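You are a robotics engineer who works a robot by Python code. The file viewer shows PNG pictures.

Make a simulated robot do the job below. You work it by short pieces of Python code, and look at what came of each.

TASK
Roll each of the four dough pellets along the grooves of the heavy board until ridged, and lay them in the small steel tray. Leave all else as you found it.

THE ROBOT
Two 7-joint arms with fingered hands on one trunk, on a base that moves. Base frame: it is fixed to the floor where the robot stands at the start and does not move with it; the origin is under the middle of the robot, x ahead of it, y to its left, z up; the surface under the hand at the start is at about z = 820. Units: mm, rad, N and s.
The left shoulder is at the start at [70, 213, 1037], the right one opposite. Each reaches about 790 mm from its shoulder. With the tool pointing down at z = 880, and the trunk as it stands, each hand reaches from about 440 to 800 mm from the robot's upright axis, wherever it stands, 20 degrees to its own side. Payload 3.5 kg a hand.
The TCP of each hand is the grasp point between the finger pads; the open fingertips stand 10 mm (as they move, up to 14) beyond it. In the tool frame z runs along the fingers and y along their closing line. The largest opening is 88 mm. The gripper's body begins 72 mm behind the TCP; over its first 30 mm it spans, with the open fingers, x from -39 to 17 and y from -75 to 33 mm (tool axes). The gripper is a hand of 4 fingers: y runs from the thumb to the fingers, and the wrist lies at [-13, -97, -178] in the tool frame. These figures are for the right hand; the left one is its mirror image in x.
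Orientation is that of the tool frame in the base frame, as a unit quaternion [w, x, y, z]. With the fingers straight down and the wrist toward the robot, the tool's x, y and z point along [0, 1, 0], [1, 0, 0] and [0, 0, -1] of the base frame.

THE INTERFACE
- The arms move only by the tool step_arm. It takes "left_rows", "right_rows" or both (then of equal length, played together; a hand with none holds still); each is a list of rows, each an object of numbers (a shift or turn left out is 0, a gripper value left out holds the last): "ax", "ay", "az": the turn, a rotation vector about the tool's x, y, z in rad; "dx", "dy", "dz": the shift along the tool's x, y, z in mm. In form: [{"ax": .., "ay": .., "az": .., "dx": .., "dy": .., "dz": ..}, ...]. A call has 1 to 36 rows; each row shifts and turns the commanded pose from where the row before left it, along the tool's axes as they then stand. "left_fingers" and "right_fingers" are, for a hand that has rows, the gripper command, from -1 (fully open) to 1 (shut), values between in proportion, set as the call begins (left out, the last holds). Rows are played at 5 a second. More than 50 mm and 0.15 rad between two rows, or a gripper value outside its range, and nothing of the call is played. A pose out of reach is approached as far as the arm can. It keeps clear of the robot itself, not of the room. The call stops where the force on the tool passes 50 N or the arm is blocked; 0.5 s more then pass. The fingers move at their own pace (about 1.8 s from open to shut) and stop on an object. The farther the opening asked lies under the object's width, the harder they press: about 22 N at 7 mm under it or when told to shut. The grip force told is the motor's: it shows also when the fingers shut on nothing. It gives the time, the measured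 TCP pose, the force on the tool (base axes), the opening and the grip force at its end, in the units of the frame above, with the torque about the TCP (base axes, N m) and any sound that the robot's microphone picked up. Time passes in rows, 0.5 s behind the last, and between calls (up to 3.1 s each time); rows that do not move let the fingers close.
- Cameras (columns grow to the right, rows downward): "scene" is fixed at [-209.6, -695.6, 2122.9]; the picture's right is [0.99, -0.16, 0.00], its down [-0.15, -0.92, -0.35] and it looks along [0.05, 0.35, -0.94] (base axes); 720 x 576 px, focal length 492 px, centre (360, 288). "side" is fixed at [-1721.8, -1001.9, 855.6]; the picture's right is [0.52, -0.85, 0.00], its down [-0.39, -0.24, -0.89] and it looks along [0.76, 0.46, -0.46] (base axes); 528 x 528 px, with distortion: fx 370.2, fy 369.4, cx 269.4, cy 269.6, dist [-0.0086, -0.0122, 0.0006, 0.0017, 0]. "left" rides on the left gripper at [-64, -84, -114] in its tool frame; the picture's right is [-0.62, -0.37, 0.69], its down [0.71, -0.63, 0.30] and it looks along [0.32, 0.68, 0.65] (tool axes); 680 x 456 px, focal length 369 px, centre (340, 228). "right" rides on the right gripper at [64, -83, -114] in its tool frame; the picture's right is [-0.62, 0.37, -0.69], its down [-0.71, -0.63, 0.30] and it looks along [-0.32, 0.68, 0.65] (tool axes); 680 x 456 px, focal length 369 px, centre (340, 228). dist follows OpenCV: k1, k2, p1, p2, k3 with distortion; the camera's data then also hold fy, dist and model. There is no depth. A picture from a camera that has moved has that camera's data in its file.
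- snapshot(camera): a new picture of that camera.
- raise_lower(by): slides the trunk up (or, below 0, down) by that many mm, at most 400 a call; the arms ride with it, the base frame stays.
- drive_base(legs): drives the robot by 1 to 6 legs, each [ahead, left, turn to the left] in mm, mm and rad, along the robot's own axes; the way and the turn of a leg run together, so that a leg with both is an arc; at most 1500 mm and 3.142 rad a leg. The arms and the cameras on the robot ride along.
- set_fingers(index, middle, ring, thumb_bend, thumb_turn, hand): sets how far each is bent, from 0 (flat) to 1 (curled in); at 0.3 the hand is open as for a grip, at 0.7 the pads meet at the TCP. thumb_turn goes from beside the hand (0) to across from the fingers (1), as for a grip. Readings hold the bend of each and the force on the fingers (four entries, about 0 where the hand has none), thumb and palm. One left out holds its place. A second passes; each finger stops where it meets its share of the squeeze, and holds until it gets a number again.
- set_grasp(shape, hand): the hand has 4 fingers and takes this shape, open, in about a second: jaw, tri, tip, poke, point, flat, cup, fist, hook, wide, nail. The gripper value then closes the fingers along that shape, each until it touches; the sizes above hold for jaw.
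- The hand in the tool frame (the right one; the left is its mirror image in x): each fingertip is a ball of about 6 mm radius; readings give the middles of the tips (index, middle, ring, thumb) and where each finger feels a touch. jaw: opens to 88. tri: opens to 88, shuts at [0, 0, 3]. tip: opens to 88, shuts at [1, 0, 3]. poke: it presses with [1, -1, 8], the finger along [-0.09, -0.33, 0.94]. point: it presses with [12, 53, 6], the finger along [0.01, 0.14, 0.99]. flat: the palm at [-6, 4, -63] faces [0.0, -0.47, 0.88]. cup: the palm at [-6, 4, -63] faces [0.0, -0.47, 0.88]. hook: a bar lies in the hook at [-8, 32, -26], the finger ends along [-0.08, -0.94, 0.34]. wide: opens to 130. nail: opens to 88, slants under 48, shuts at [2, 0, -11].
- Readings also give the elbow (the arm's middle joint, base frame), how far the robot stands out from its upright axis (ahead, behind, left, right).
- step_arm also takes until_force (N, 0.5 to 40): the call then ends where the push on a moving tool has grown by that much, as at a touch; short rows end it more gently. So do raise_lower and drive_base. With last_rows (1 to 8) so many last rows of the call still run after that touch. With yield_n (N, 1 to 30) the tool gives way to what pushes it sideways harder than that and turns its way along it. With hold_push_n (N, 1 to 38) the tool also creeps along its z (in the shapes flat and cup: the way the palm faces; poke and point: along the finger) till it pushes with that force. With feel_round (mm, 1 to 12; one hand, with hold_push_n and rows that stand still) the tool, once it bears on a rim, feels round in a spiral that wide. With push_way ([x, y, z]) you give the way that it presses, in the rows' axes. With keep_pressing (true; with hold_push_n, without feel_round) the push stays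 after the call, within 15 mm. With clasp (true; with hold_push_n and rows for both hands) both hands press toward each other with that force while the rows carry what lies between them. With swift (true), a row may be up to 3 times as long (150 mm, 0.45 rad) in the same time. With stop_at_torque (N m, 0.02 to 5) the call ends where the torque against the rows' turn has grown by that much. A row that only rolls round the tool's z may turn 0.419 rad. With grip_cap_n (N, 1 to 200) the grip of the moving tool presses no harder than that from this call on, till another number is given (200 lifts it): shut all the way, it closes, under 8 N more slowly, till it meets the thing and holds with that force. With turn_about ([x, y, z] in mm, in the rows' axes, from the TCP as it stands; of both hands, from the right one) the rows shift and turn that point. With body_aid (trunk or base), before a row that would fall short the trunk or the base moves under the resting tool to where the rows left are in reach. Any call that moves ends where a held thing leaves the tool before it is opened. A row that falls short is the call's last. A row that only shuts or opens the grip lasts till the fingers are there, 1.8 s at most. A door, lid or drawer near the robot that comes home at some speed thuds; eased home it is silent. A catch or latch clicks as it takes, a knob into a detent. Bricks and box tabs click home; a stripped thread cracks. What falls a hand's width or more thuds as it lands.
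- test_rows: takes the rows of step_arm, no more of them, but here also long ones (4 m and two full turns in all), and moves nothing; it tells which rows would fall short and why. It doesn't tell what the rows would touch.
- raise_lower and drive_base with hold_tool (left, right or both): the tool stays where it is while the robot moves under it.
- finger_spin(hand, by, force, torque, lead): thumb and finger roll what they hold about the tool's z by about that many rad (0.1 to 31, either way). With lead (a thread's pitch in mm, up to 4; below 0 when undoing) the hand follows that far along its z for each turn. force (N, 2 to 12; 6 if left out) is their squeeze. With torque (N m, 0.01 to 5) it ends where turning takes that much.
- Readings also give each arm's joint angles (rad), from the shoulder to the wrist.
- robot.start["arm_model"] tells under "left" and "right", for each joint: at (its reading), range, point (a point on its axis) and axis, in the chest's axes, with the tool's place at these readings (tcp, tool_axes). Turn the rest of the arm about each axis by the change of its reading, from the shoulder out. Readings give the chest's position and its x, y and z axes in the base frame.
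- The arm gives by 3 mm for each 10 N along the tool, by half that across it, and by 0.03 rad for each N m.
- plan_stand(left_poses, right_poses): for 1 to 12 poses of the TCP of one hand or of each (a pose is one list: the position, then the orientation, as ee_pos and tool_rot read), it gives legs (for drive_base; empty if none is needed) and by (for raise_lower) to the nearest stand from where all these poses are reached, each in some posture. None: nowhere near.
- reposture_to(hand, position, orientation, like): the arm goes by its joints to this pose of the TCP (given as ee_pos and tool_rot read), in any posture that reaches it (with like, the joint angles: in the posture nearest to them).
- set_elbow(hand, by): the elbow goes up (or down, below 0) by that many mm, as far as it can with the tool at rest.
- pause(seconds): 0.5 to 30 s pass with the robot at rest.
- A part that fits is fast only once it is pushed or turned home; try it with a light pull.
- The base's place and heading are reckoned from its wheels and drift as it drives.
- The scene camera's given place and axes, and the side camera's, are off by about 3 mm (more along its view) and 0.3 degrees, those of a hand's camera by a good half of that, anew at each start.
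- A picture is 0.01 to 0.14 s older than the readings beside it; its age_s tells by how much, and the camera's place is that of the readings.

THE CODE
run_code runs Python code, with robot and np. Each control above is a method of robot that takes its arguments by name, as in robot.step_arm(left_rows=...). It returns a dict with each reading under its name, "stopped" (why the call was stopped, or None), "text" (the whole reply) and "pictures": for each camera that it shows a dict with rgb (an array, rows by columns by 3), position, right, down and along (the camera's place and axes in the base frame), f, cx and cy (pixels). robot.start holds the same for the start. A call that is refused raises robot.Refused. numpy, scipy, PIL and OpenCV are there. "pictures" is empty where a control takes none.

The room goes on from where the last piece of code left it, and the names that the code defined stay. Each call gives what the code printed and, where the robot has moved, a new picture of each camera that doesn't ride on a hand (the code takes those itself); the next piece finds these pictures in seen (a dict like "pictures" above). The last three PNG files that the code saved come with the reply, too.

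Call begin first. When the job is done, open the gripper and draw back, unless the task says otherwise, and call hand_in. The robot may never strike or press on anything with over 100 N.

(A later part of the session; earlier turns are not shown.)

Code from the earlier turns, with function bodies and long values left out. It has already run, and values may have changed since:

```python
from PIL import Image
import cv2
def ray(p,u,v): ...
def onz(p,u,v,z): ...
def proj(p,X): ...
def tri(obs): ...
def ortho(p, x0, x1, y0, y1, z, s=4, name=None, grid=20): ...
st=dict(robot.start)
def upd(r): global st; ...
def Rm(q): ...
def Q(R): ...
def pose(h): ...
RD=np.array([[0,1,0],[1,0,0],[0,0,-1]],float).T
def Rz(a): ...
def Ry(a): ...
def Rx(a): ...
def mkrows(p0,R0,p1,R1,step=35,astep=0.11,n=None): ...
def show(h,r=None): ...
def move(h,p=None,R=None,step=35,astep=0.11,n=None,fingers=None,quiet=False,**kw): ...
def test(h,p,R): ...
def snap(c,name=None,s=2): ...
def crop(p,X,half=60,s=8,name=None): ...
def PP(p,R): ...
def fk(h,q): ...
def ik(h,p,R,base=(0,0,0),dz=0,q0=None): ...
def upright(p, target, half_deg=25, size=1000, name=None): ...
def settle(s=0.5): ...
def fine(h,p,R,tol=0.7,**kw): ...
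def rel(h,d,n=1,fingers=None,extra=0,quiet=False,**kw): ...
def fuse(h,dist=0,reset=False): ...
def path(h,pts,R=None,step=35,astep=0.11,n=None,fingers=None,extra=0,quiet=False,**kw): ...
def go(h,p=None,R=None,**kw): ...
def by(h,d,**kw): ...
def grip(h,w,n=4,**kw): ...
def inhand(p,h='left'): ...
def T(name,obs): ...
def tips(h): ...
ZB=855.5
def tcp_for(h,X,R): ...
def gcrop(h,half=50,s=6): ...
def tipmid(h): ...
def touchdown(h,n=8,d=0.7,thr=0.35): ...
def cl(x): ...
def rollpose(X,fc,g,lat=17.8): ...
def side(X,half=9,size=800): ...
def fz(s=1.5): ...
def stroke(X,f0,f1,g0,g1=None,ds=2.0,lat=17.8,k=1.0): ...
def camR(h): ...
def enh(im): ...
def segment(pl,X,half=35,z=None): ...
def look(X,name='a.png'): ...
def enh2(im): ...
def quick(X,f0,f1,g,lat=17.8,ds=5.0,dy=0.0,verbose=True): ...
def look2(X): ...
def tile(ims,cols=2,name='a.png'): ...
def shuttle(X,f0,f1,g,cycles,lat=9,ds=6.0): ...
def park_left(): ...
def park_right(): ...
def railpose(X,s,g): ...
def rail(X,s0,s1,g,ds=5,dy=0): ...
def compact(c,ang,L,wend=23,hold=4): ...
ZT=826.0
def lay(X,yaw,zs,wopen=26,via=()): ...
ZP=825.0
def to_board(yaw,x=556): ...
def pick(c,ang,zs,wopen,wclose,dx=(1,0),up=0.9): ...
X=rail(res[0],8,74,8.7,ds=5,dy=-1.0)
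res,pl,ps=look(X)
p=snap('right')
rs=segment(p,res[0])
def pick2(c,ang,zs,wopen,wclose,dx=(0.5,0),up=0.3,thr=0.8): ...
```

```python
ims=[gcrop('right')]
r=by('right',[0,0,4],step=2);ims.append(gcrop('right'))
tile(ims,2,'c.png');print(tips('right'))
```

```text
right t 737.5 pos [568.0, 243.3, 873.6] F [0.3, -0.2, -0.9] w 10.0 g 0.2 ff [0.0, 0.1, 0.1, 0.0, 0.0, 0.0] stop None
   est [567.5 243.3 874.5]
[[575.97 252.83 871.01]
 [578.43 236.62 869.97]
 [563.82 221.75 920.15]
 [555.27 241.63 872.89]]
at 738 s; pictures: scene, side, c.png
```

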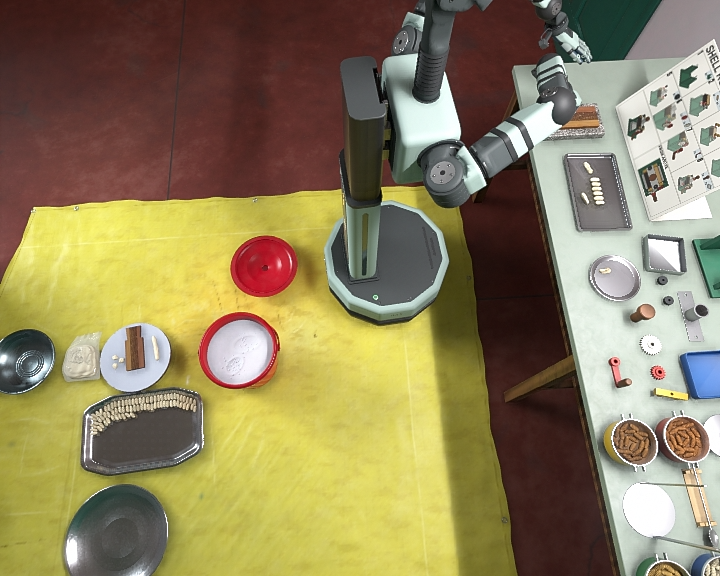

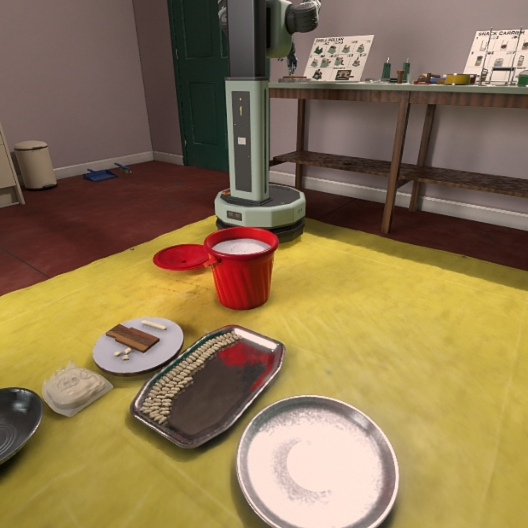

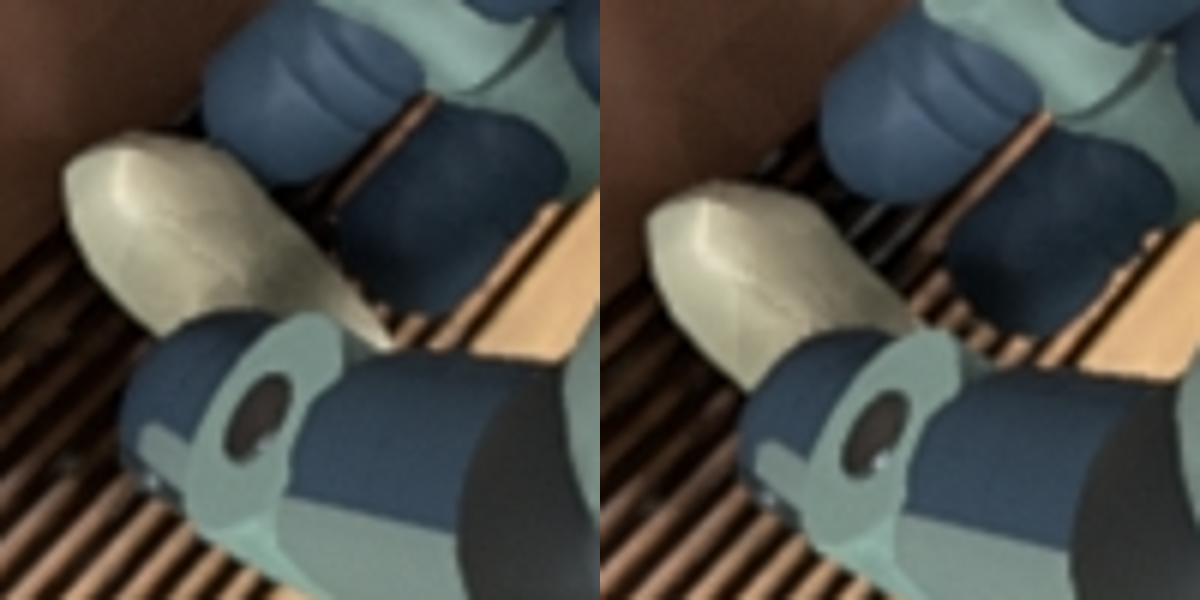

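```python
print({k:v for k,v in st.items() if k.startswith('right') and ('bend' in k or 'finger' in k)})
grip('right',25,n=2)
go('right',[567,225,905],Rz(5)@RD,step=10,extra=2,quiet=True)
p=snap('right');rs=segment(p,[567,240])
Image.fromarray(ortho(p,545,590,210,270,ZB+6.5,s=14,grid=10)).save('b.png')
print({k:v for k,v in st.items() if k.startswith('right') and ('bend' in k or 'finger' in k)})
```

```text
{'right_bend': [0.66, 0.66, 0.95, 0.65, 1.0], 'right_finger forces': [0.0, 0.1, 0.1, 0.0, 0.0, 0.0], 'right_fingertips': [[8.2, 9.8, 3.5], [-8.2, 9.9, 4.5], [-20.7, -6.7, -45.7], [0.1, -12.3, 1.6]]}
right t 738.5 pos [567.9, 243.4, 874.1] F [-0.1, 0.2, -0.3] w 23.9 g 0.1 ff [0.0, 0.1, 0.1, 0.1, 0.0, 0.0] stop None
pellet c [568.5 237.8] off centre line -2.2 axis 100.2 L 42.6 W 14.1
{'right_bend': [0.58, 0.58, 0.95, 0.6, 1.0], 'right_finger forces': [0.0, 0.1, 0.1, 0.0, 0.1, 0.0], 'right_fingertips': [[8.6, 19.5, 2.8], [-6.9, 18.8, 4.2], [-20.7, -6.7, -45.7], [0.3, -18.6, 3.1]]}
at 740 s; pictures: scene, side, b.png
```

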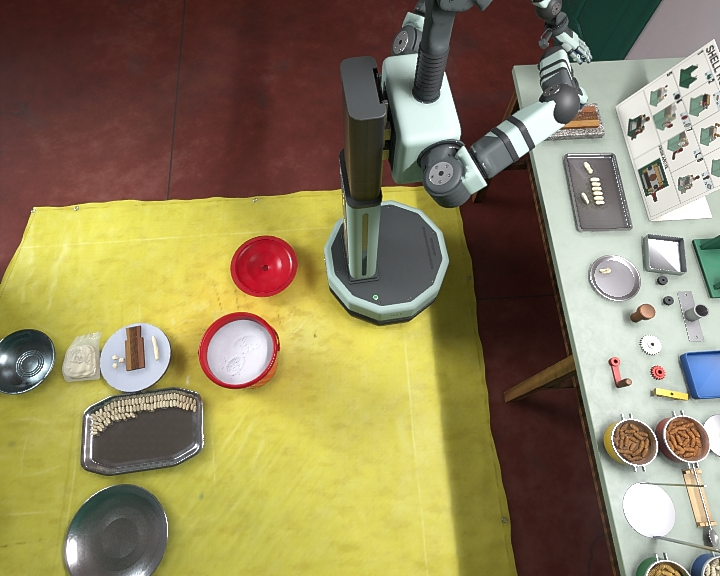

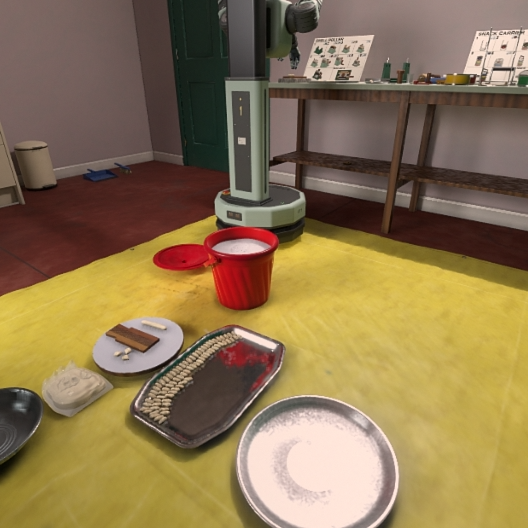

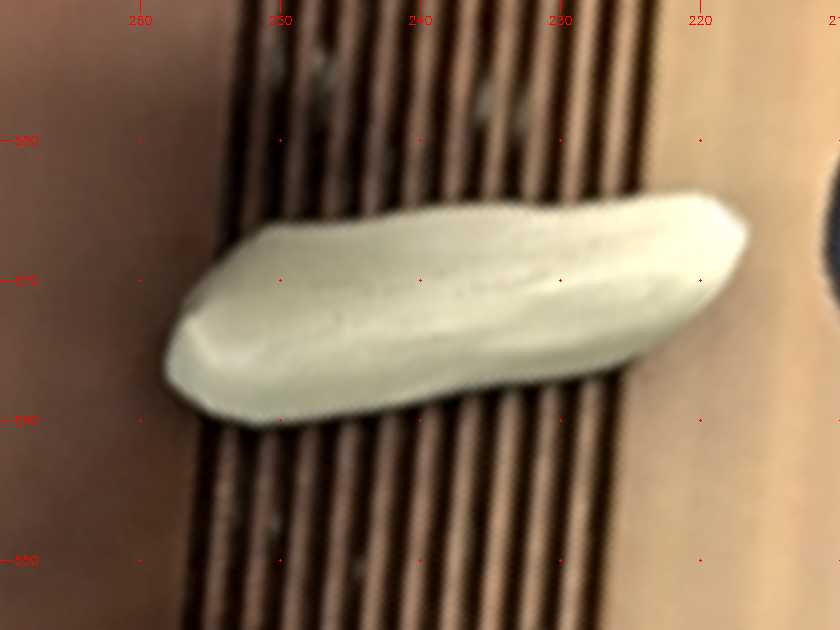

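```python
TL=Ry(-5)@Rx(-2)@RD
def pick3(c,ang,zs,wmid,wclose,dx=(0,0),up=0.5):
    R=Rz(ang-90)@TL
    X=np.array([c[0]+dx[0],c[1]+dx[1]])
    go('right',tcp_for('right',[*X,zs+24],R),R,step=10,extra=2,quiet=True)
    go('right',tcp_for('right',[*X,zs+10.5],R),R,step=6,extra=2,quiet=True)
    grip('right',wmid,n=3,grip_cap_n=1)
    go('right',tcp_for('right',[*X,zs+9],R),R,step=6,extra=2,quiet=True)
    touchdown('right',8,d=0.5,thr=0.45)
    by('right',[0,0,up],quiet=True)
    ims=[gcrop('right')]
    grip('right',wclose,n=3,grip_cap_n=1);ims.append(gcrop('right'));print(tips('right')[:,2])
    r=by('right',[0,0,9],step=2);ims.append(gcrop('right'))
    tile(ims,3,'c.png');return r
r=pick3([568.2,239],98,ZB+0.5,16,8)
```

```text
right t 743.6 pos [567.7, 238.7, 869.1] F [0.4, -0.6, -0.7] w 16.2 g 0.1 ff [0.0, 0.0, 0.1, 0.0, 0.0, 0.0] stop None
touch [864.16 865.24 914.67 864.4 ] [0.0, 0.0, 0.1, 0.1, 0.6, 0.0] 0
right t 746.5 pos [567.2, 237.6, 867.6] F [-0.8, -0.4, 0.0] w 8.4 g 0.0 ff [0.0, 0.0, 0.0, 0.1, 0.2, 0.0] stop None
[864.64 864.41 915.08 863.98]
right t 747.8 pos [569.0, 238.9, 877.0] F [-0.3, -0.3, 0.4] w 8.3 g 0.2 ff [0.0, 0.0, 0.1, 0.0, 0.1, 0.0] stop None
   est [567.9 238.3 876.9]
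at 748 s; pictures: scene, side, c.png
```

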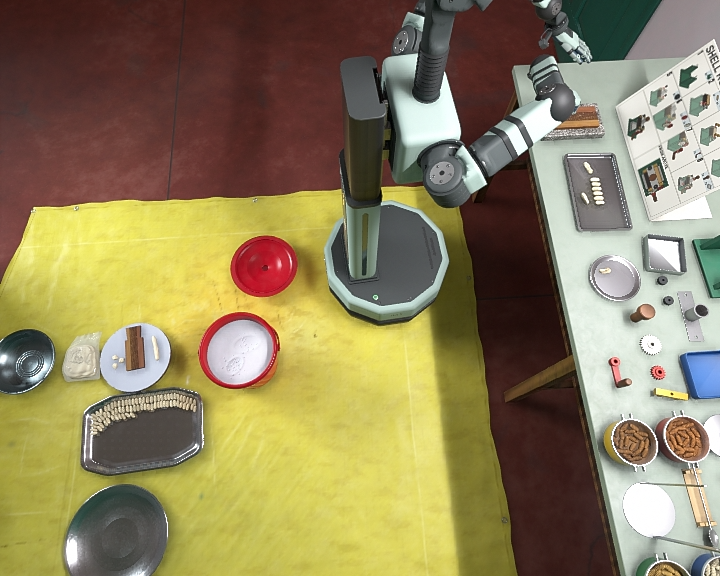

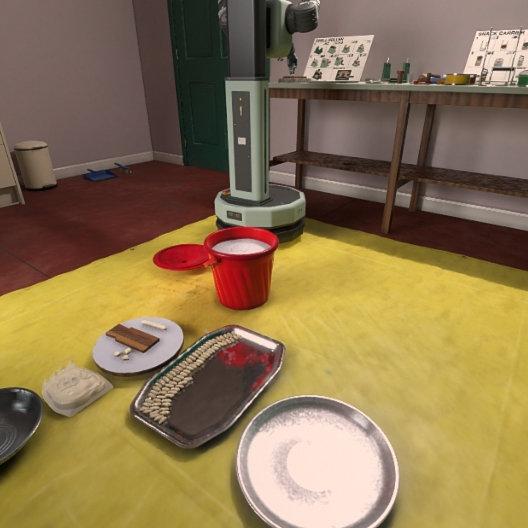

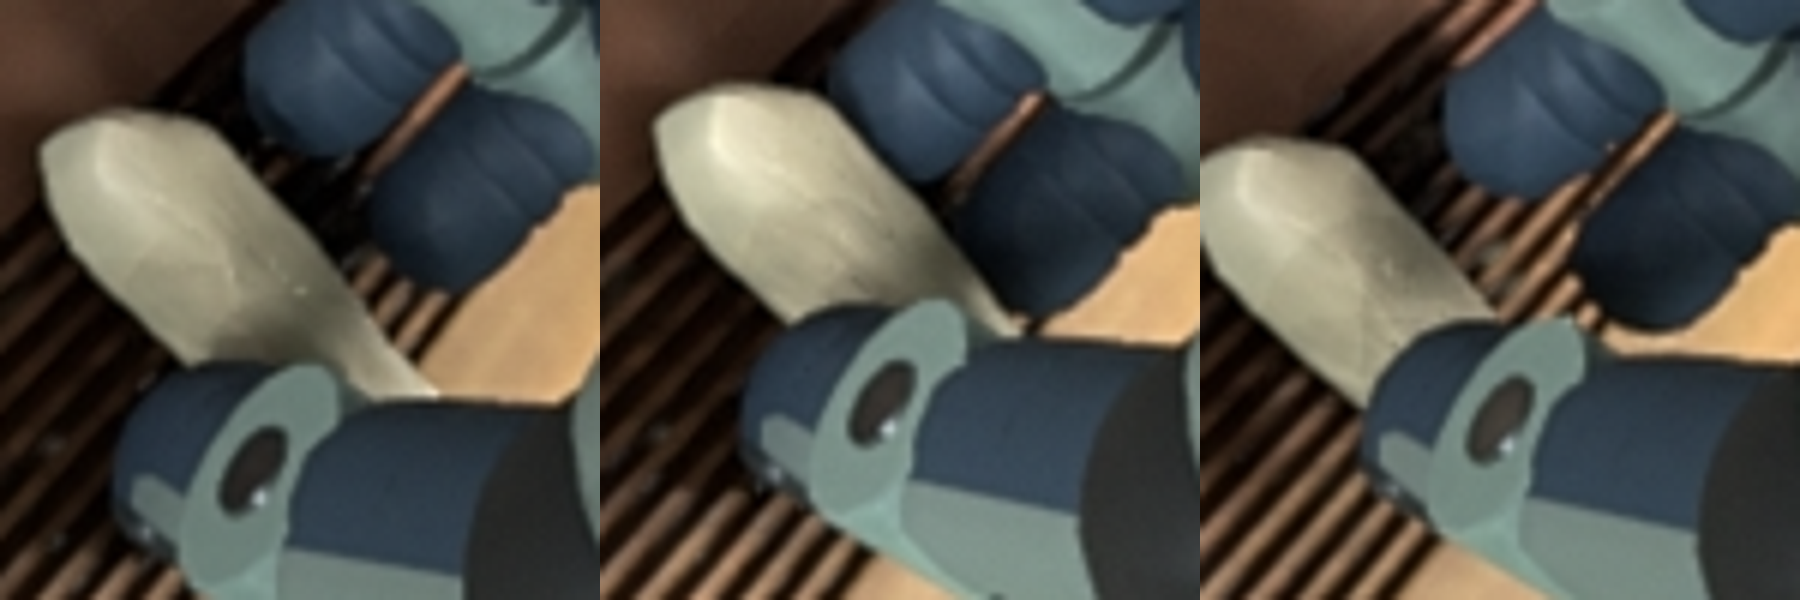

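```python
grip('right',22,n=2)
go('right',[567,225,900],Rz(8)@RD,step=10,extra=2,quiet=True)
def ft(): print(st['right_shape'] if 'right_shape' in st else None,st['right_bend'],st['right_fingertips'],[ (k,st[k]) for k in st if k.startswith('right') and ('open' in k or 'width' in k)])
ft()
grip('right',13,n=3);ft()
upd(robot.set_fingers(index=0.66,middle=0.66,thumb_bend=0.655,hand='right'));ft()
upd(robot.set_fingers(index=0.675,middle=0.675,thumb_bend=0.67,hand='right'));ft()
upd(robot.set_fingers(index=0.69,middle=0.69,thumb_bend=0.68,hand='right'));ft()
grip('right',22,n=3);ft()
```

```text
right t 748.8 pos [569.1, 239.0, 876.9] F [0.3, 0.0, 0.5] w 20.8 g 0.0 ff [0.0, 0.0, 0.1, 0.0, 0.0, 0.1] stop None
tri [0.6, 0.59, 0.95, 0.6, 1.0] [[7.7, 16.9, 4.4], [-7.7, 16.7, 3.6], [-21.5, -5.9, -47.2], [-1.1, -17.0, 1.7]] [('right_gripper_width', 20.9)]
right t 751.2 pos [566.1, 224.1, 901.3] F [-0.4, 0.0, 0.2] w 12.9 g 0.1 ff [0.0, 0.0, 0.0, 0.1, 0.0, 0.0] stop None
tri [0.63, 0.63, 0.95, 0.64, 1.0] [[8.5, 13.0, 4.1], [-7.8, 12.4, 4.6], [-20.6, -5.9, -46.2], [-0.2, -13.1, 2.8]] [('right_gripper_width', 12.9)]
fingers [0.63, 0.65, 0.95, 0.65, 1.0] [[8.5, 13.0, 4.1], [-8.5, 11.0, 4.0], [-20.6, -5.9, -46.2], [0.3, -12.8, 3.2]] [('right_gripper_width', 10.9)]
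fingers [0.63, 0.68, 0.95, 0.66, 1.0] [[8.5, 13.0, 4.1], [-7.8, 8.7, 3.7], [-20.6, -5.9, -46.2], [-0.1, -10.5, 2.8]] [('right_gripper_width', 9.6)]
fingers [0.63, 0.69, 0.95, 0.68, 1.0] [[8.5, 13.0, 4.1], [-7.9, 7.3, 2.9], [-20.6, -5.9, -46.2], [-0.1, -9.0, 2.9]] [('right_gripper_width', 8.1)]
right t 755.3 pos [566.1, 224.0, 901.3] F [0.5, 0.4, 0.3] w 20.9 g 0.1 ff [0.0, 0.0, 0.0, 0.0, 0.1, 0.0] stop None
tri [0.6, 0.6, 0.95, 0.6, 1.0] [[8.3, 17.4, 3.7], [-8.0, 16.7, 2.8], [-20.6, -5.9, -46.2], [0.0, -18.4, 2.7]] [('right_gripper_width', 20.9)]
at 755 s; pictures: scene, side
```

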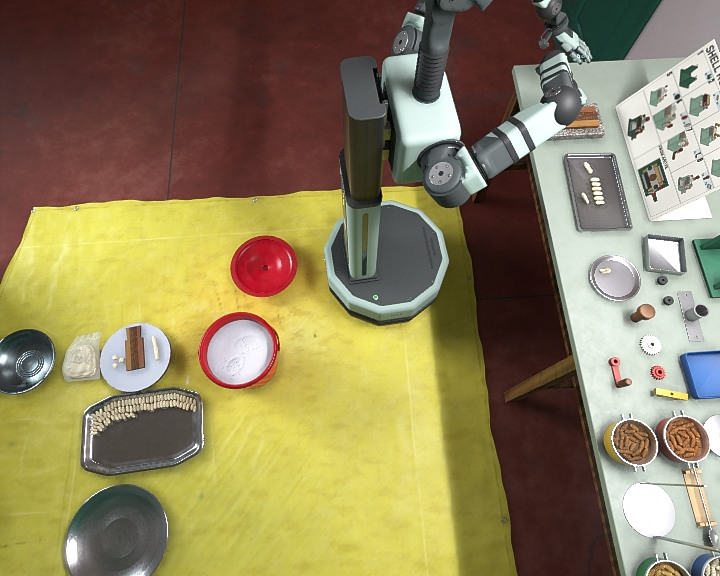

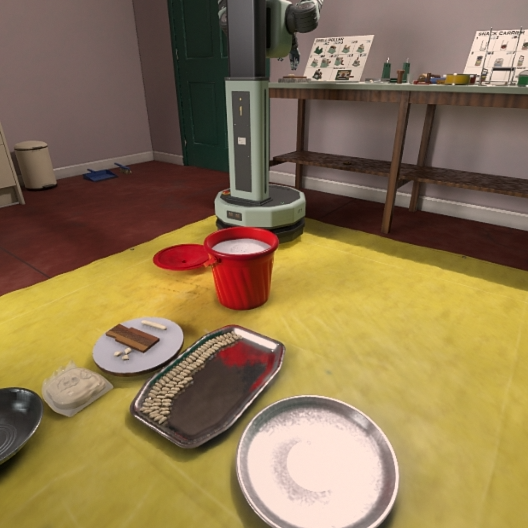

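```python
grip('right',16,n=3,grip_cap_n=5);ft()
upd(robot.set_fingers(index=0.66,middle=0.66,thumb_bend=0.655,hand='right'));ft()
upd(robot.set_fingers(index=0.675,middle=0.675,thumb_bend=0.67,hand='right'));ft()
upd(robot.set_fingers(index=0.69,middle=0.69,thumb_bend=0.68,hand='right'));ft()
settle(2);ft()
upd(robot.set_fingers(index=0.61,middle=0.61,thumb_bend=0.61,hand='right'));ft()
upd(robot.set_fingers(index=0.68,middle=0.68,thumb_bend=0.675,hand='right'));ft()
grip('right',22,n=3,grip_cap_n=1);ft()
```

```text
right t 756.4 pos [566.1, 224.0, 901.3] F [-0.2, 0.6, 0.4] w 17.1 g 0.1 ff [0.0, 0.0, 0.0, 0.0, 0.0, 0.1] stop None
tri [0.62, 0.63, 0.95, 0.62, 1.0] [[7.3, 13.2, 2.7], [-7.7, 13.5, 2.9], [-20.6, -5.9, -46.2], [0.1, -14.0, 1.7]] [('right_gripper_width', 17.1)]
fingers [0.65, 0.66, 0.95, 0.65, 1.0] [[4.7, 10.3, 2.7], [-9.5, 9.6, 2.7], [-20.6, -5.9, -46.2], [0.2, -13.1, 3.1]] [('right_gripper_width', 8.9)]
fingers [0.67, 0.67, 0.95, 0.67, 1.0] [[5.3, 9.3, 2.9], [-9.0, 8.4, 3.2], [-20.6, -5.9, -46.2], [0.9, -9.5, 3.9]] [('right_gripper_width', 5.0)]
fingers [0.69, 0.69, 0.95, 0.68, 1.0] [[5.1, 6.4, 4.2], [-9.2, 7.2, 3.1], [-20.6, -5.9, -46.2], [0.5, -9.0, 2.3]] [('right_gripper_width', 2.2)]
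fingers [0.69, 0.69, 0.95, 0.68, 1.0] [[5.1, 6.4, 4.2], [-9.2, 7.2, 3.1], [-20.6, -5.9, -46.2], [0.5, -9.0, 2.3]] [('right_gripper_width', 2.2)]
fingers [0.64, 0.63, 0.95, 0.62, 1.0] [[5.3, 13.5, 3.5], [-9.5, 14.2, 3.1], [-20.6, -5.9, -46.2], [0.4, -17.5, 3.3]] [('right_gripper_width', 14.5)]
fingers [0.68, 0.67, 0.95, 0.67, 1.0] [[4.8, 8.0, 3.3], [-8.2, 8.5, 3.2], [-20.6, -5.9, -46.2], [-0.1, -9.6, 3.6]] [('right_gripper_width', 4.4)]
right t 764.6 pos [566.1, 224.1, 901.3] F [-0.5, -0.5, -0.1] w 21.5 g 0.0 ff [0.0, 0.0, 0.1, 0.1, 0.1, 0.0] stop None
tri [0.59, 0.61, 0.95, 0.61, 1.0] [[6.9, 16.7, 2.9], [-7.6, 17.1, 2.9], [-20.6, -5.9, -46.2], [0.7, -18.2, 3.3]] [('right_gripper_width', 21.5)]
at 765 s; pictures: scene, side
```

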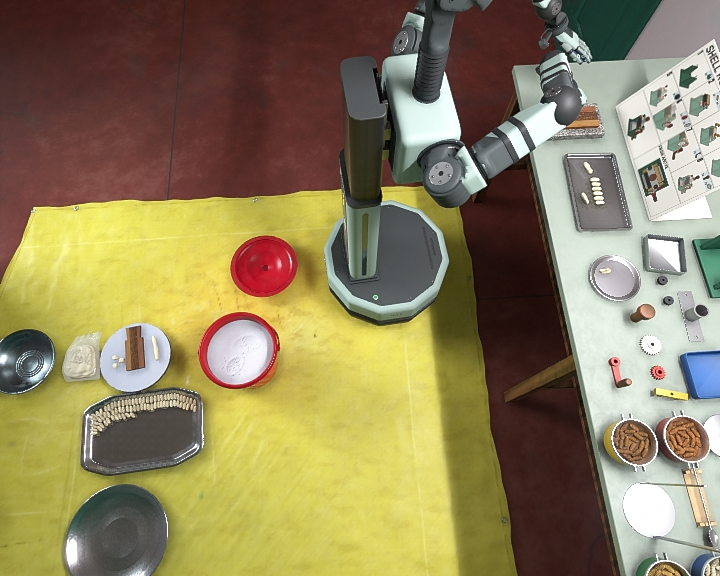

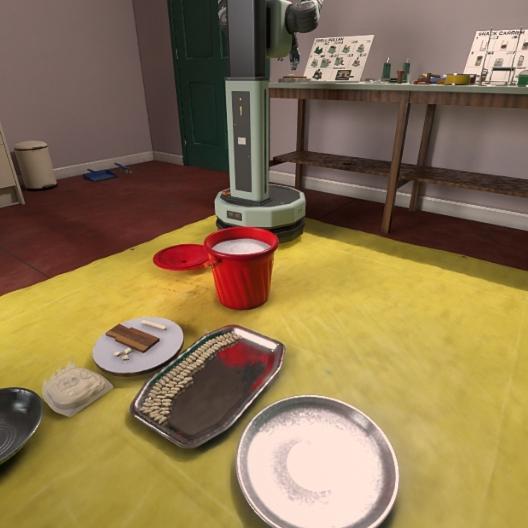

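```python
def sf(b,db=0.005):
    r=upd(robot.set_fingers(index=b,middle=b,thumb_bend=b-db,hand='right'));show('right');return r
p=snap('right');rs=segment(p,[567,240])
c,ang=rs[0],rs[1]
R=Rz(ang-90)@Ry(1)@RD
X=np.array([c[0]-0.3,c[1]+2.5])
go('right',tcp_for('right',[*X,ZB+24],R),R,step=10,extra=2,quiet=True)
go('right',tcp_for('right',[*X,ZB+11],R),R,step=6,extra=2,quiet=True)
grip('right',16,n=3,grip_cap_n=5)
go('right',tcp_for('right',[*X,ZB+9.3],R),R,step=6,extra=2,quiet=True)
touchdown('right',8,d=0.5,thr=0.45)
by('right',[0,0,0.2],quiet=True)
ims=[gcrop('right')]
sf(0.669);ims.append(gcrop('right'));ft();print(tips('right')[:,2])
r=by('right',[0,0,8],step=2);ims.append(gcrop('right'))
tile(ims,3,'c.png')
```

```text
pellet c [569.9 237. ] off centre line -2.8 axis 100.1 L 42.9 W 14.7
right t 767.8 pos [571.3, 240.6, 868.3] F [0.1, -0.6, 0.1] w 16.1 g 0.1 ff [0.0, 0.0, 0.1, 0.1, 0.0, 0.0] stop None
touch [863.52 863.61 913.13 865.59] [1.0, 0.1, 0.0, 0.0, 0.1, 0.0] 0
right t 770.3 pos [570.3, 239.4, 867.2] F [0.0, -0.4, 1.3] w 10.0 g 1.0 ff [1.0, 0.0, 0.0, 0.0, 0.1, 0.0] stop None
fingers [0.63, 0.67, 0.95, 0.64, 1.0] [[7.5, 13.1, 3.9], [-10.7, 9.8, 3.7], [-20.6, -5.9, -46.2], [0.1, -10.6, 2.2]] [('right_gripper_width', 10.0)]
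[862.94 863.18 913.33 865.04]
right t 771.4 pos [568.5, 239.9, 872.9] F [0.3, -0.1, 0.0] w 9.6 g 0.1 ff [0.0, 0.0, 0.0, 0.1, 0.0, 0.0] stop None
   est [569.7 239.6 874.7]
at 771 s; pictures: scene, side, c.png
```

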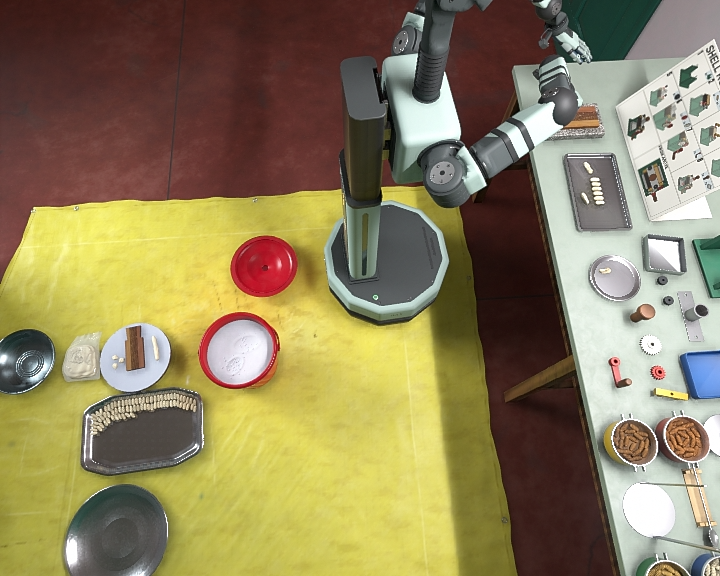

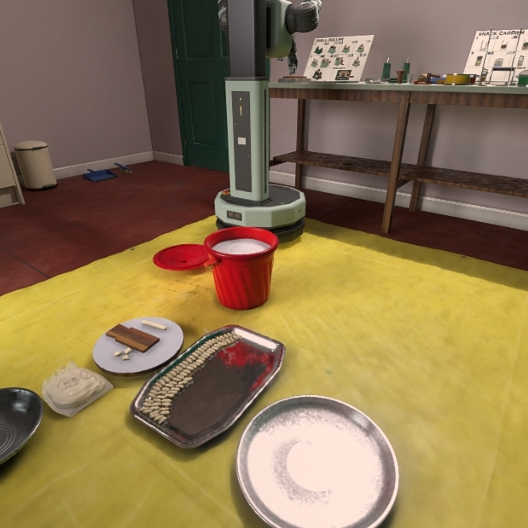

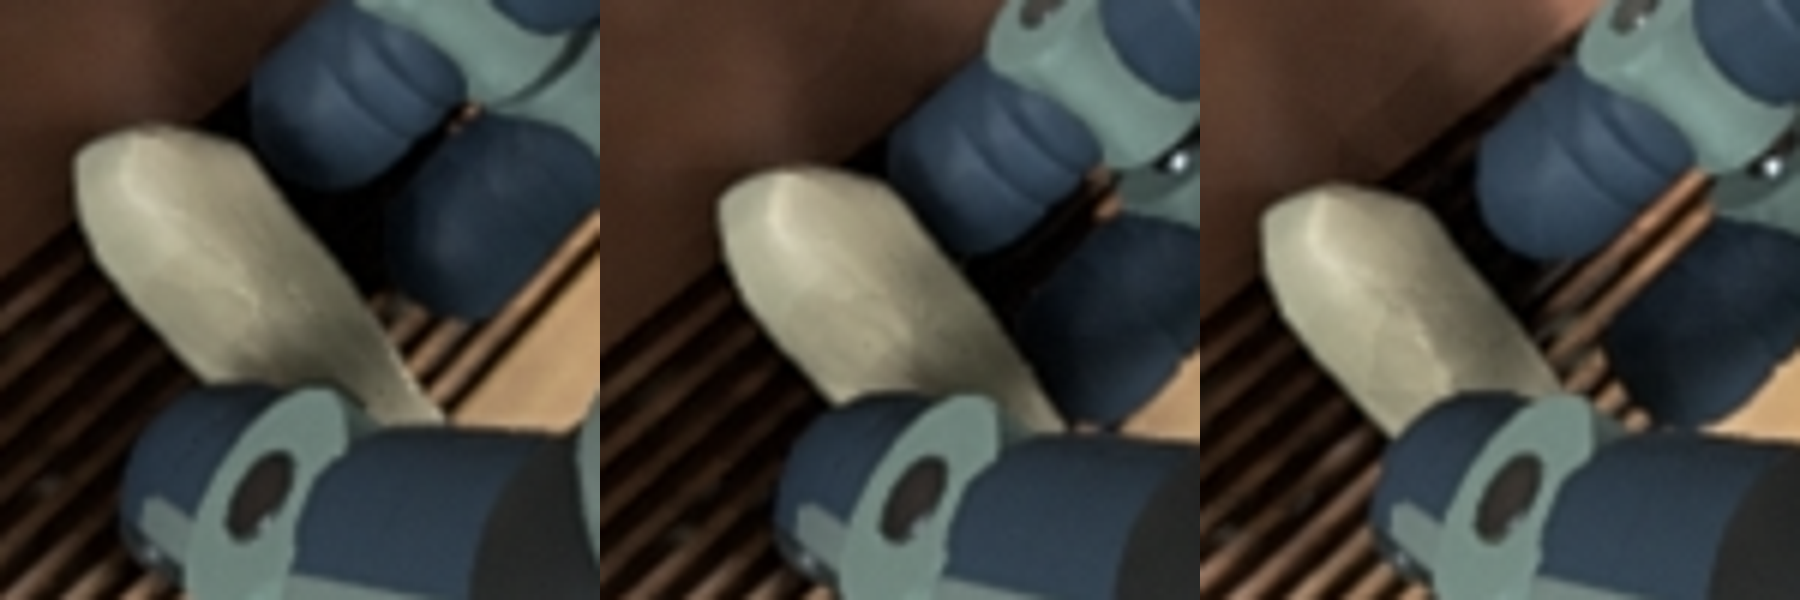

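```python
sf(0.61);ft()
R=Rz(10)@Ry(-1)@RD
def tm3():
    t=np.array(st['right_fingertips']);return ((t[0]+t[1])/2+t[3])/2
go('right',[567,225,900],R,step=10,extra=2,quiet=True)
p=snap('right');rs=segment(p,[569,240]);c,ang=rs[0],rs[1]
R=Rz(ang-90)@Ry(-1)@RD
X=np.array([c[0]-0.3,c[1]+2.0])
off=np.array([-1.0,-1.0,3.2])
def at(z): return np.array([*X,z])-R@off
go('right',at(ZB+24),R,step=10,extra=2,quiet=True)
go('right',at(ZB+10),R,step=6,extra=2,quiet=True)
touchdown('right',8,d=0.5,thr=0.4)
by('right',[0,0,0.9],extra=1)
ims=[gcrop('right')]
sf(0.65);sf(0.672);ims.append(gcrop('right'));ft();print(tips('right')[:,2])
r=by('right',[0,0,8],step=2);ims.append(gcrop('right'))
tile(ims,3,'c.png')
```

```text
right t 772.3 pos [568.7, 239.9, 872.8] F [-0.7, 0.1, 0.0] w 18.7 g 0.1 ff [0.0, 0.0, 0.1, 0.0, 0.0, 0.0] stop None
fingers [0.61, 0.63, 0.95, 0.6, 1.0] [[5.6, 16.5, 3.8], [-8.5, 13.6, 3.6], [-20.6, -5.9, -46.2], [0.1, -17.8, 1.1]] [('right_gripper_width', 18.7)]
pellet c [569.7 237.7] off centre line -2.1 axis 97.1 L 42.4 W 15.2
touch [862.68 862.2  912.32 864.78] [0.1, 0.0, 0.0, 0.0, 1.0, 0.0] 3
right t 779.0 pos [569.9, 241.8, 865.9] F [0.4, -0.1, 0.1] w 18.9 g 0.0 ff [0.0, 0.0, 0.0, 0.0, 0.0, 0.1] stop None
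   est [570.3 241.3 866.9]
right t 780.2 pos [570.1, 241.7, 866.1] F [0.7, 0.4, 0.2] w 10.5 g 0.2 ff [0.0, 0.0, 0.1, 0.0, 0.5, 0.0] stop None
right t 781.3 pos [570.0, 241.7, 866.0] F [0.0, 0.3, -0.4] w 5.9 g 0.1 ff [0.0, 0.0, 0.0, 0.1, 0.0, 0.0] stop None
fingers [0.66, 0.66, 0.95, 0.65, 1.0] [[5.5, 9.5, 3.4], [-9.4, 10.5, 4.4], [-20.6, -5.9, -46.2], [-0.2, -11.0, 1.9]] [('right_gripper_width', 5.9)]
[863.68 862.72 913.05 864.82]
right t 782.5 pos [570.1, 241.3, 874.8] F [-0.7, 0.5, 0.2] w 5.9 g 0.0 ff [0.1, 0.1, 0.0, 0.0, 0.0, 0.0] stop None
   est [570.3 241.3 874.9]
at 782 s; pictures: scene, side, c.png
```

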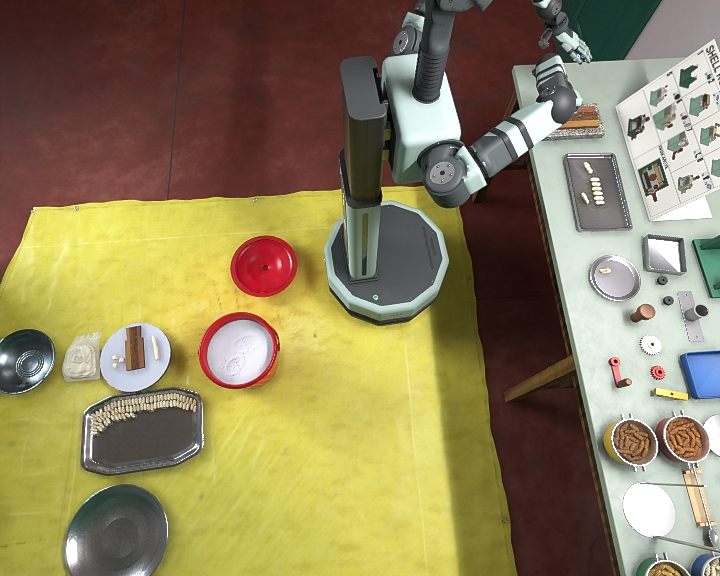

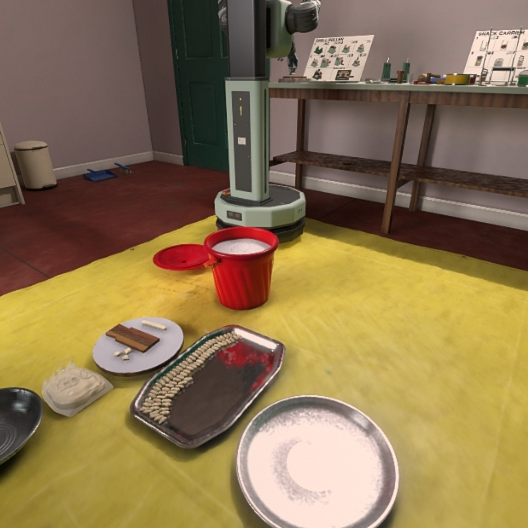

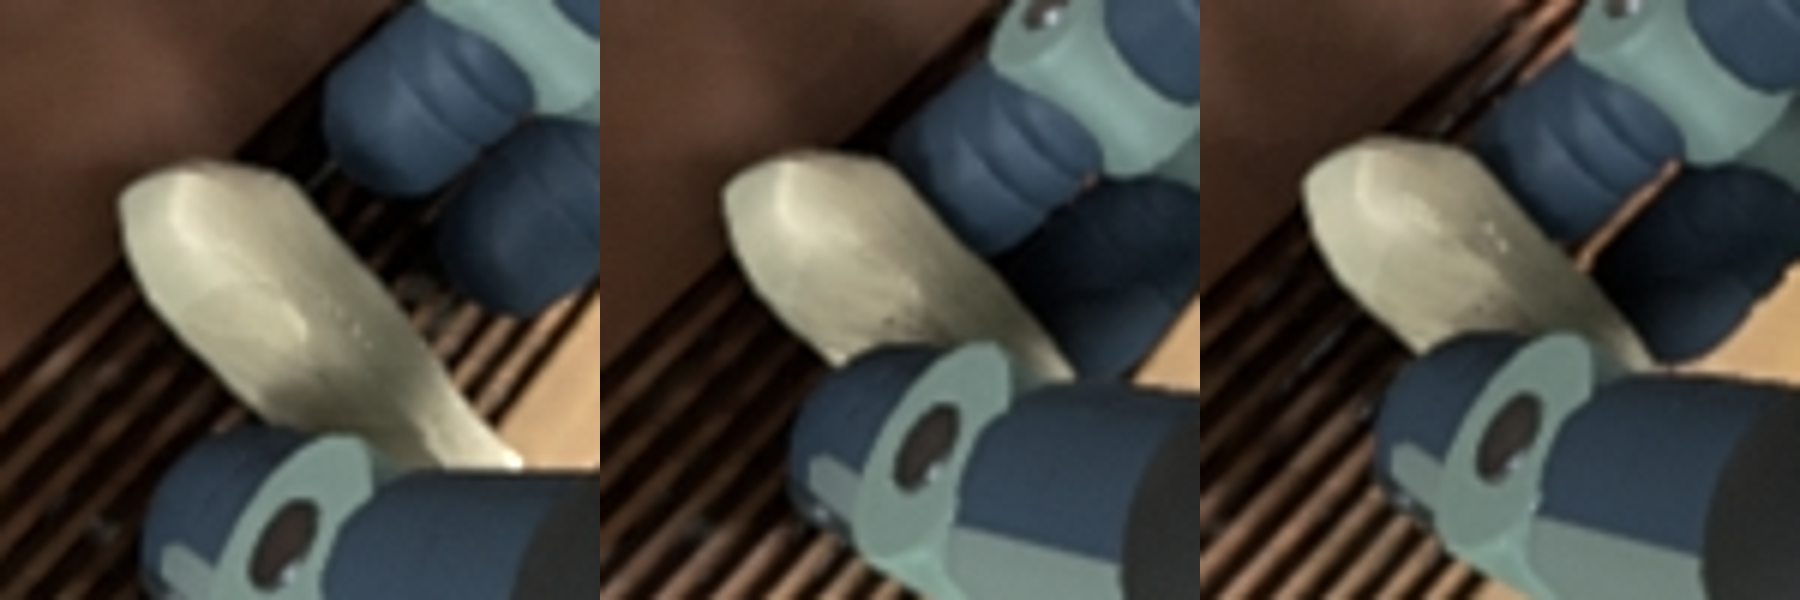

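```python
def lay3(X,yaw,via,zs=ZT,b=0.62):
    R=Rz(yaw)@Ry(-1)@RD
    for p,Rv,s in via:
        r=go('right',p,Rv,step=s,astep=0.06,quiet=True)
        if r['stopped']: print(r['stopped']);return r
    at=lambda z: np.array([*X,z])-R@off
    r=go('right',at(zs+24),R,step=20,astep=0.06,quiet=True)
    r=go('right',at(zs+9),R,step=5,extra=1)
    ims=[gcrop('right')]
    sf(b);ims.append(gcrop('right'))
    by('right',[0,0,30],step=6,quiet=True);ims.append(gcrop('right'))
    tile(ims,3,'c.png');return r
lay3([584,22],-6,[([572,200,879],Rz(3)@Ry(-1)@RD,15),([583,80,866],Rz(-3)@Ry(-1)@RD,20)])
go('right',[590,-60,890],Rz(-6)@RD,extra=1,quiet=True)
p=snap('right');ortho(p,520,720,-150,110,ZT+6,s=4,name='a.png')
```

```text
right t 787.4 pos [585.3, 22.4, 837.5] F [0.5, 0.8, -0.5] w 5.9 g 0.1 ff [0.0, 0.1, 0.1, 0.0, 0.1, 0.0] stop None
   est [585.1  22.7 838. ]
right t 788.5 pos [585.2, 22.6, 837.7] F [0.2, 0.3, 0.4] w 16.2 g 0.1 ff [0.0, 0.0, 0.0, 0.1, 0.0, 0.0] stop None
at 791 s; pictures: scene, side, c.png, a.png
```

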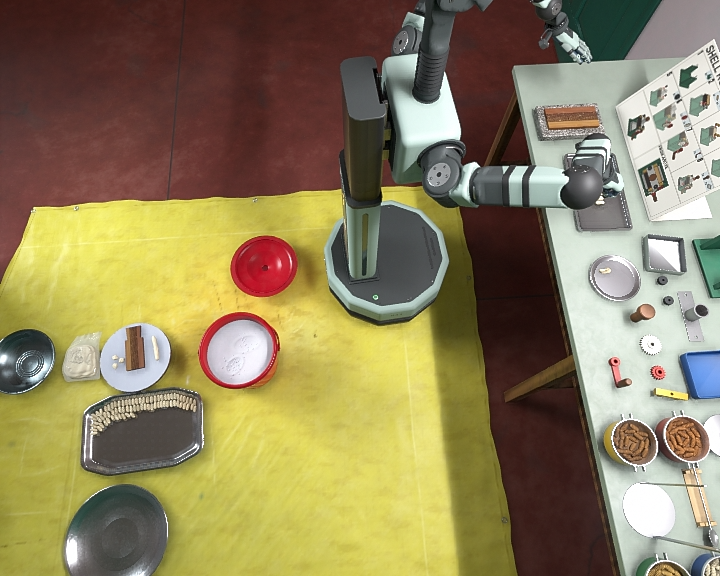

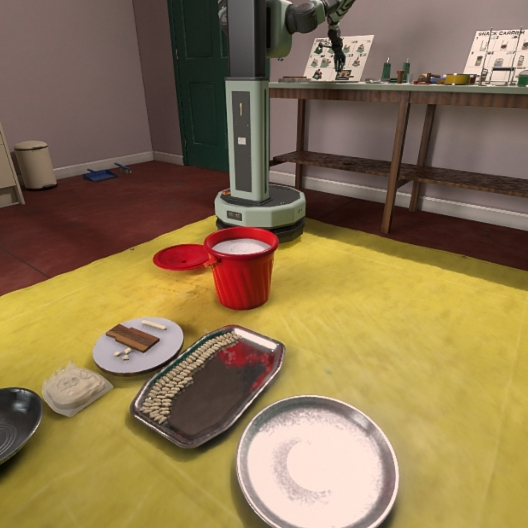

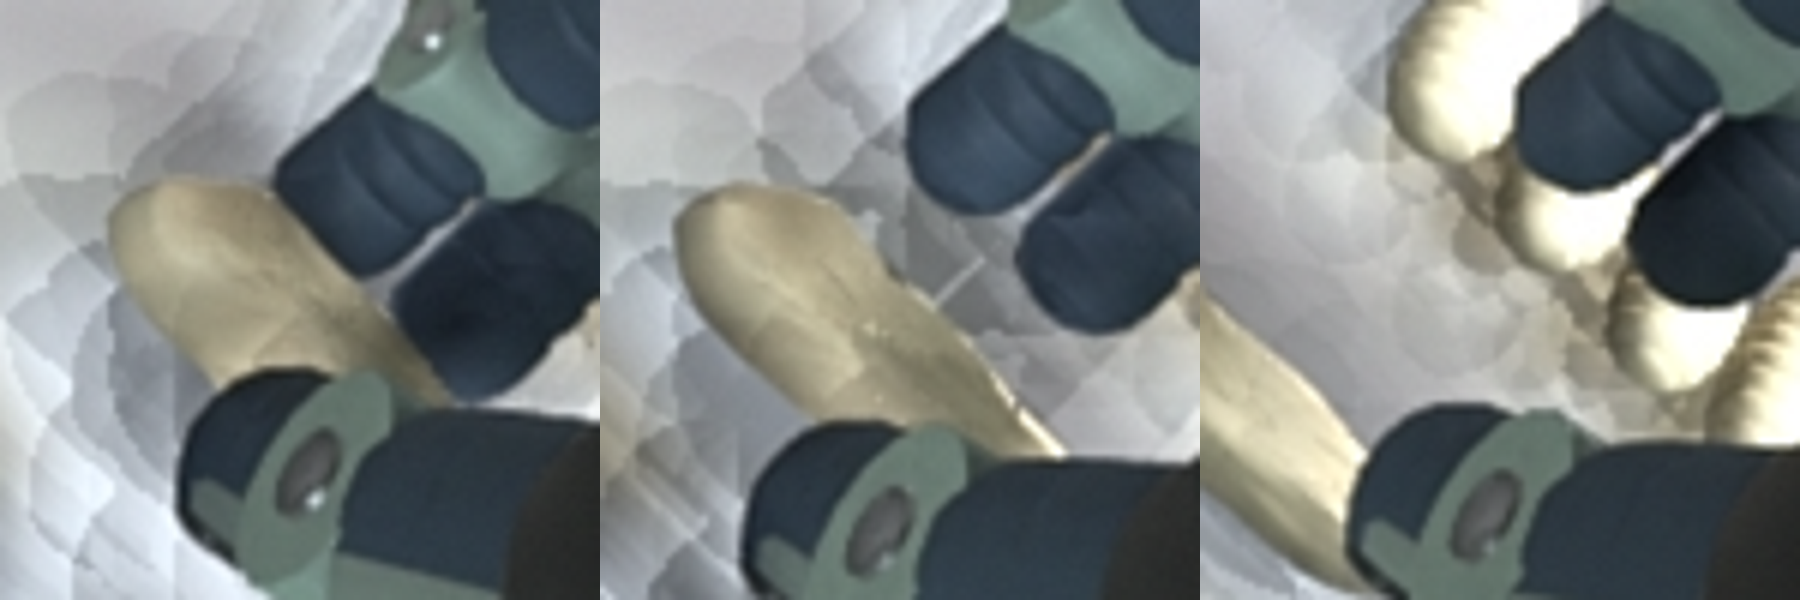

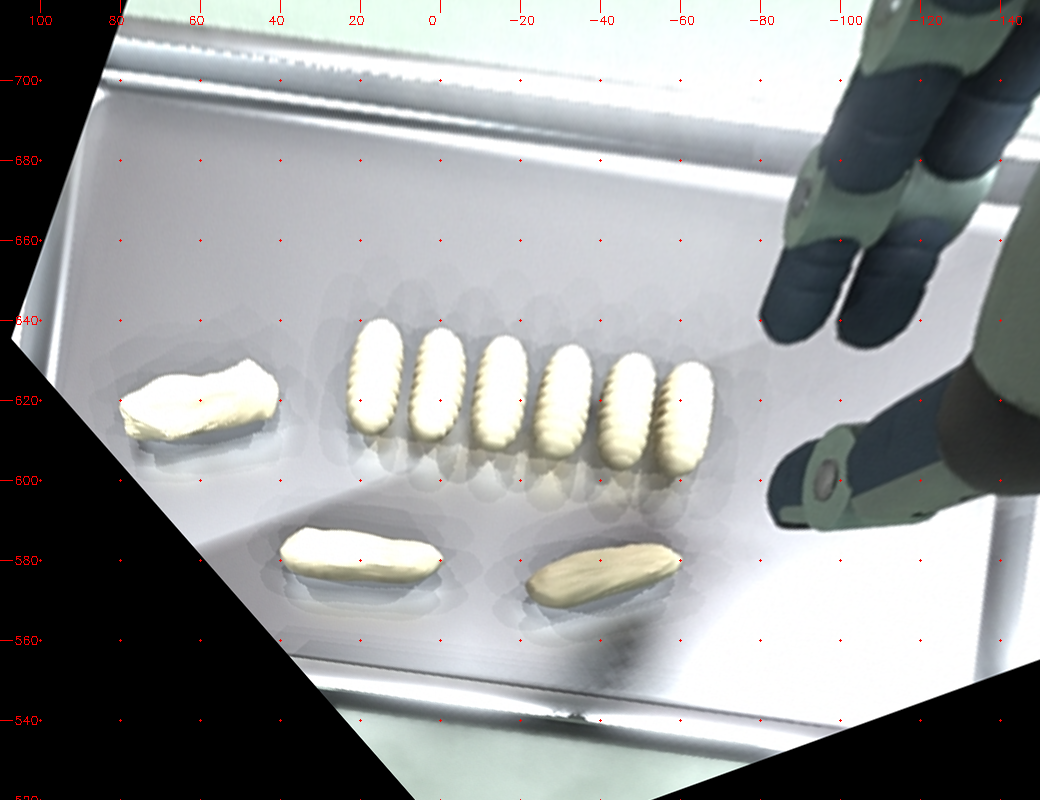

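```python
go('right',[575,-150,920],Rz(-30)@RD,quiet=True)
go('right',[560,-280,885],Rz(-88)@RD,quiet=True)
sf(0.595)
R=Rz(-90)@Ry(-1)@RD
X=np.array([559.5,-275.5])
go('right',np.array([*X,ZP+32])-R@off,R,extra=2)
p=snap('right');print(tips('right'))
im=ortho(p,525,595,-310,-240,ZP+7,s=10,grid=10)
for t in tips('right')[[0,1,3]]:
    cv2.circle(im,(int((-240-t[1])*10),int((595-t[0])*10)),60,(0,0,255),1)
Image.fromarray(im).save('a.png');gcrop('right',70,5).save('b.png')
```

```text
right t 795.8 pos [561.5, -279.6, 885.8] F [0.1, 0.8, 0.4] w 21.4 g 0.0 ff [0.0, 0.0, 0.0, 0.1, 0.0, 0.1] stop None
right t 796.9 pos [560.7, -276.5, 859.4] F [-0.2, 0.2, 0.1] w 21.4 g 0.0 ff [0.0, 0.0, 0.0, 0.0, 0.1, 0.0] stop None
   est [ 560.6 -276.5  859.8]
[[ 566.02 -294.23  856.2 ]
 [ 552.02 -294.45  855.91]
 [ 539.99 -269.82  905.9 ]
 [ 560.68 -258.7   857.91]]
at 797 s; pictures: scene, side, a.png, b.png
```

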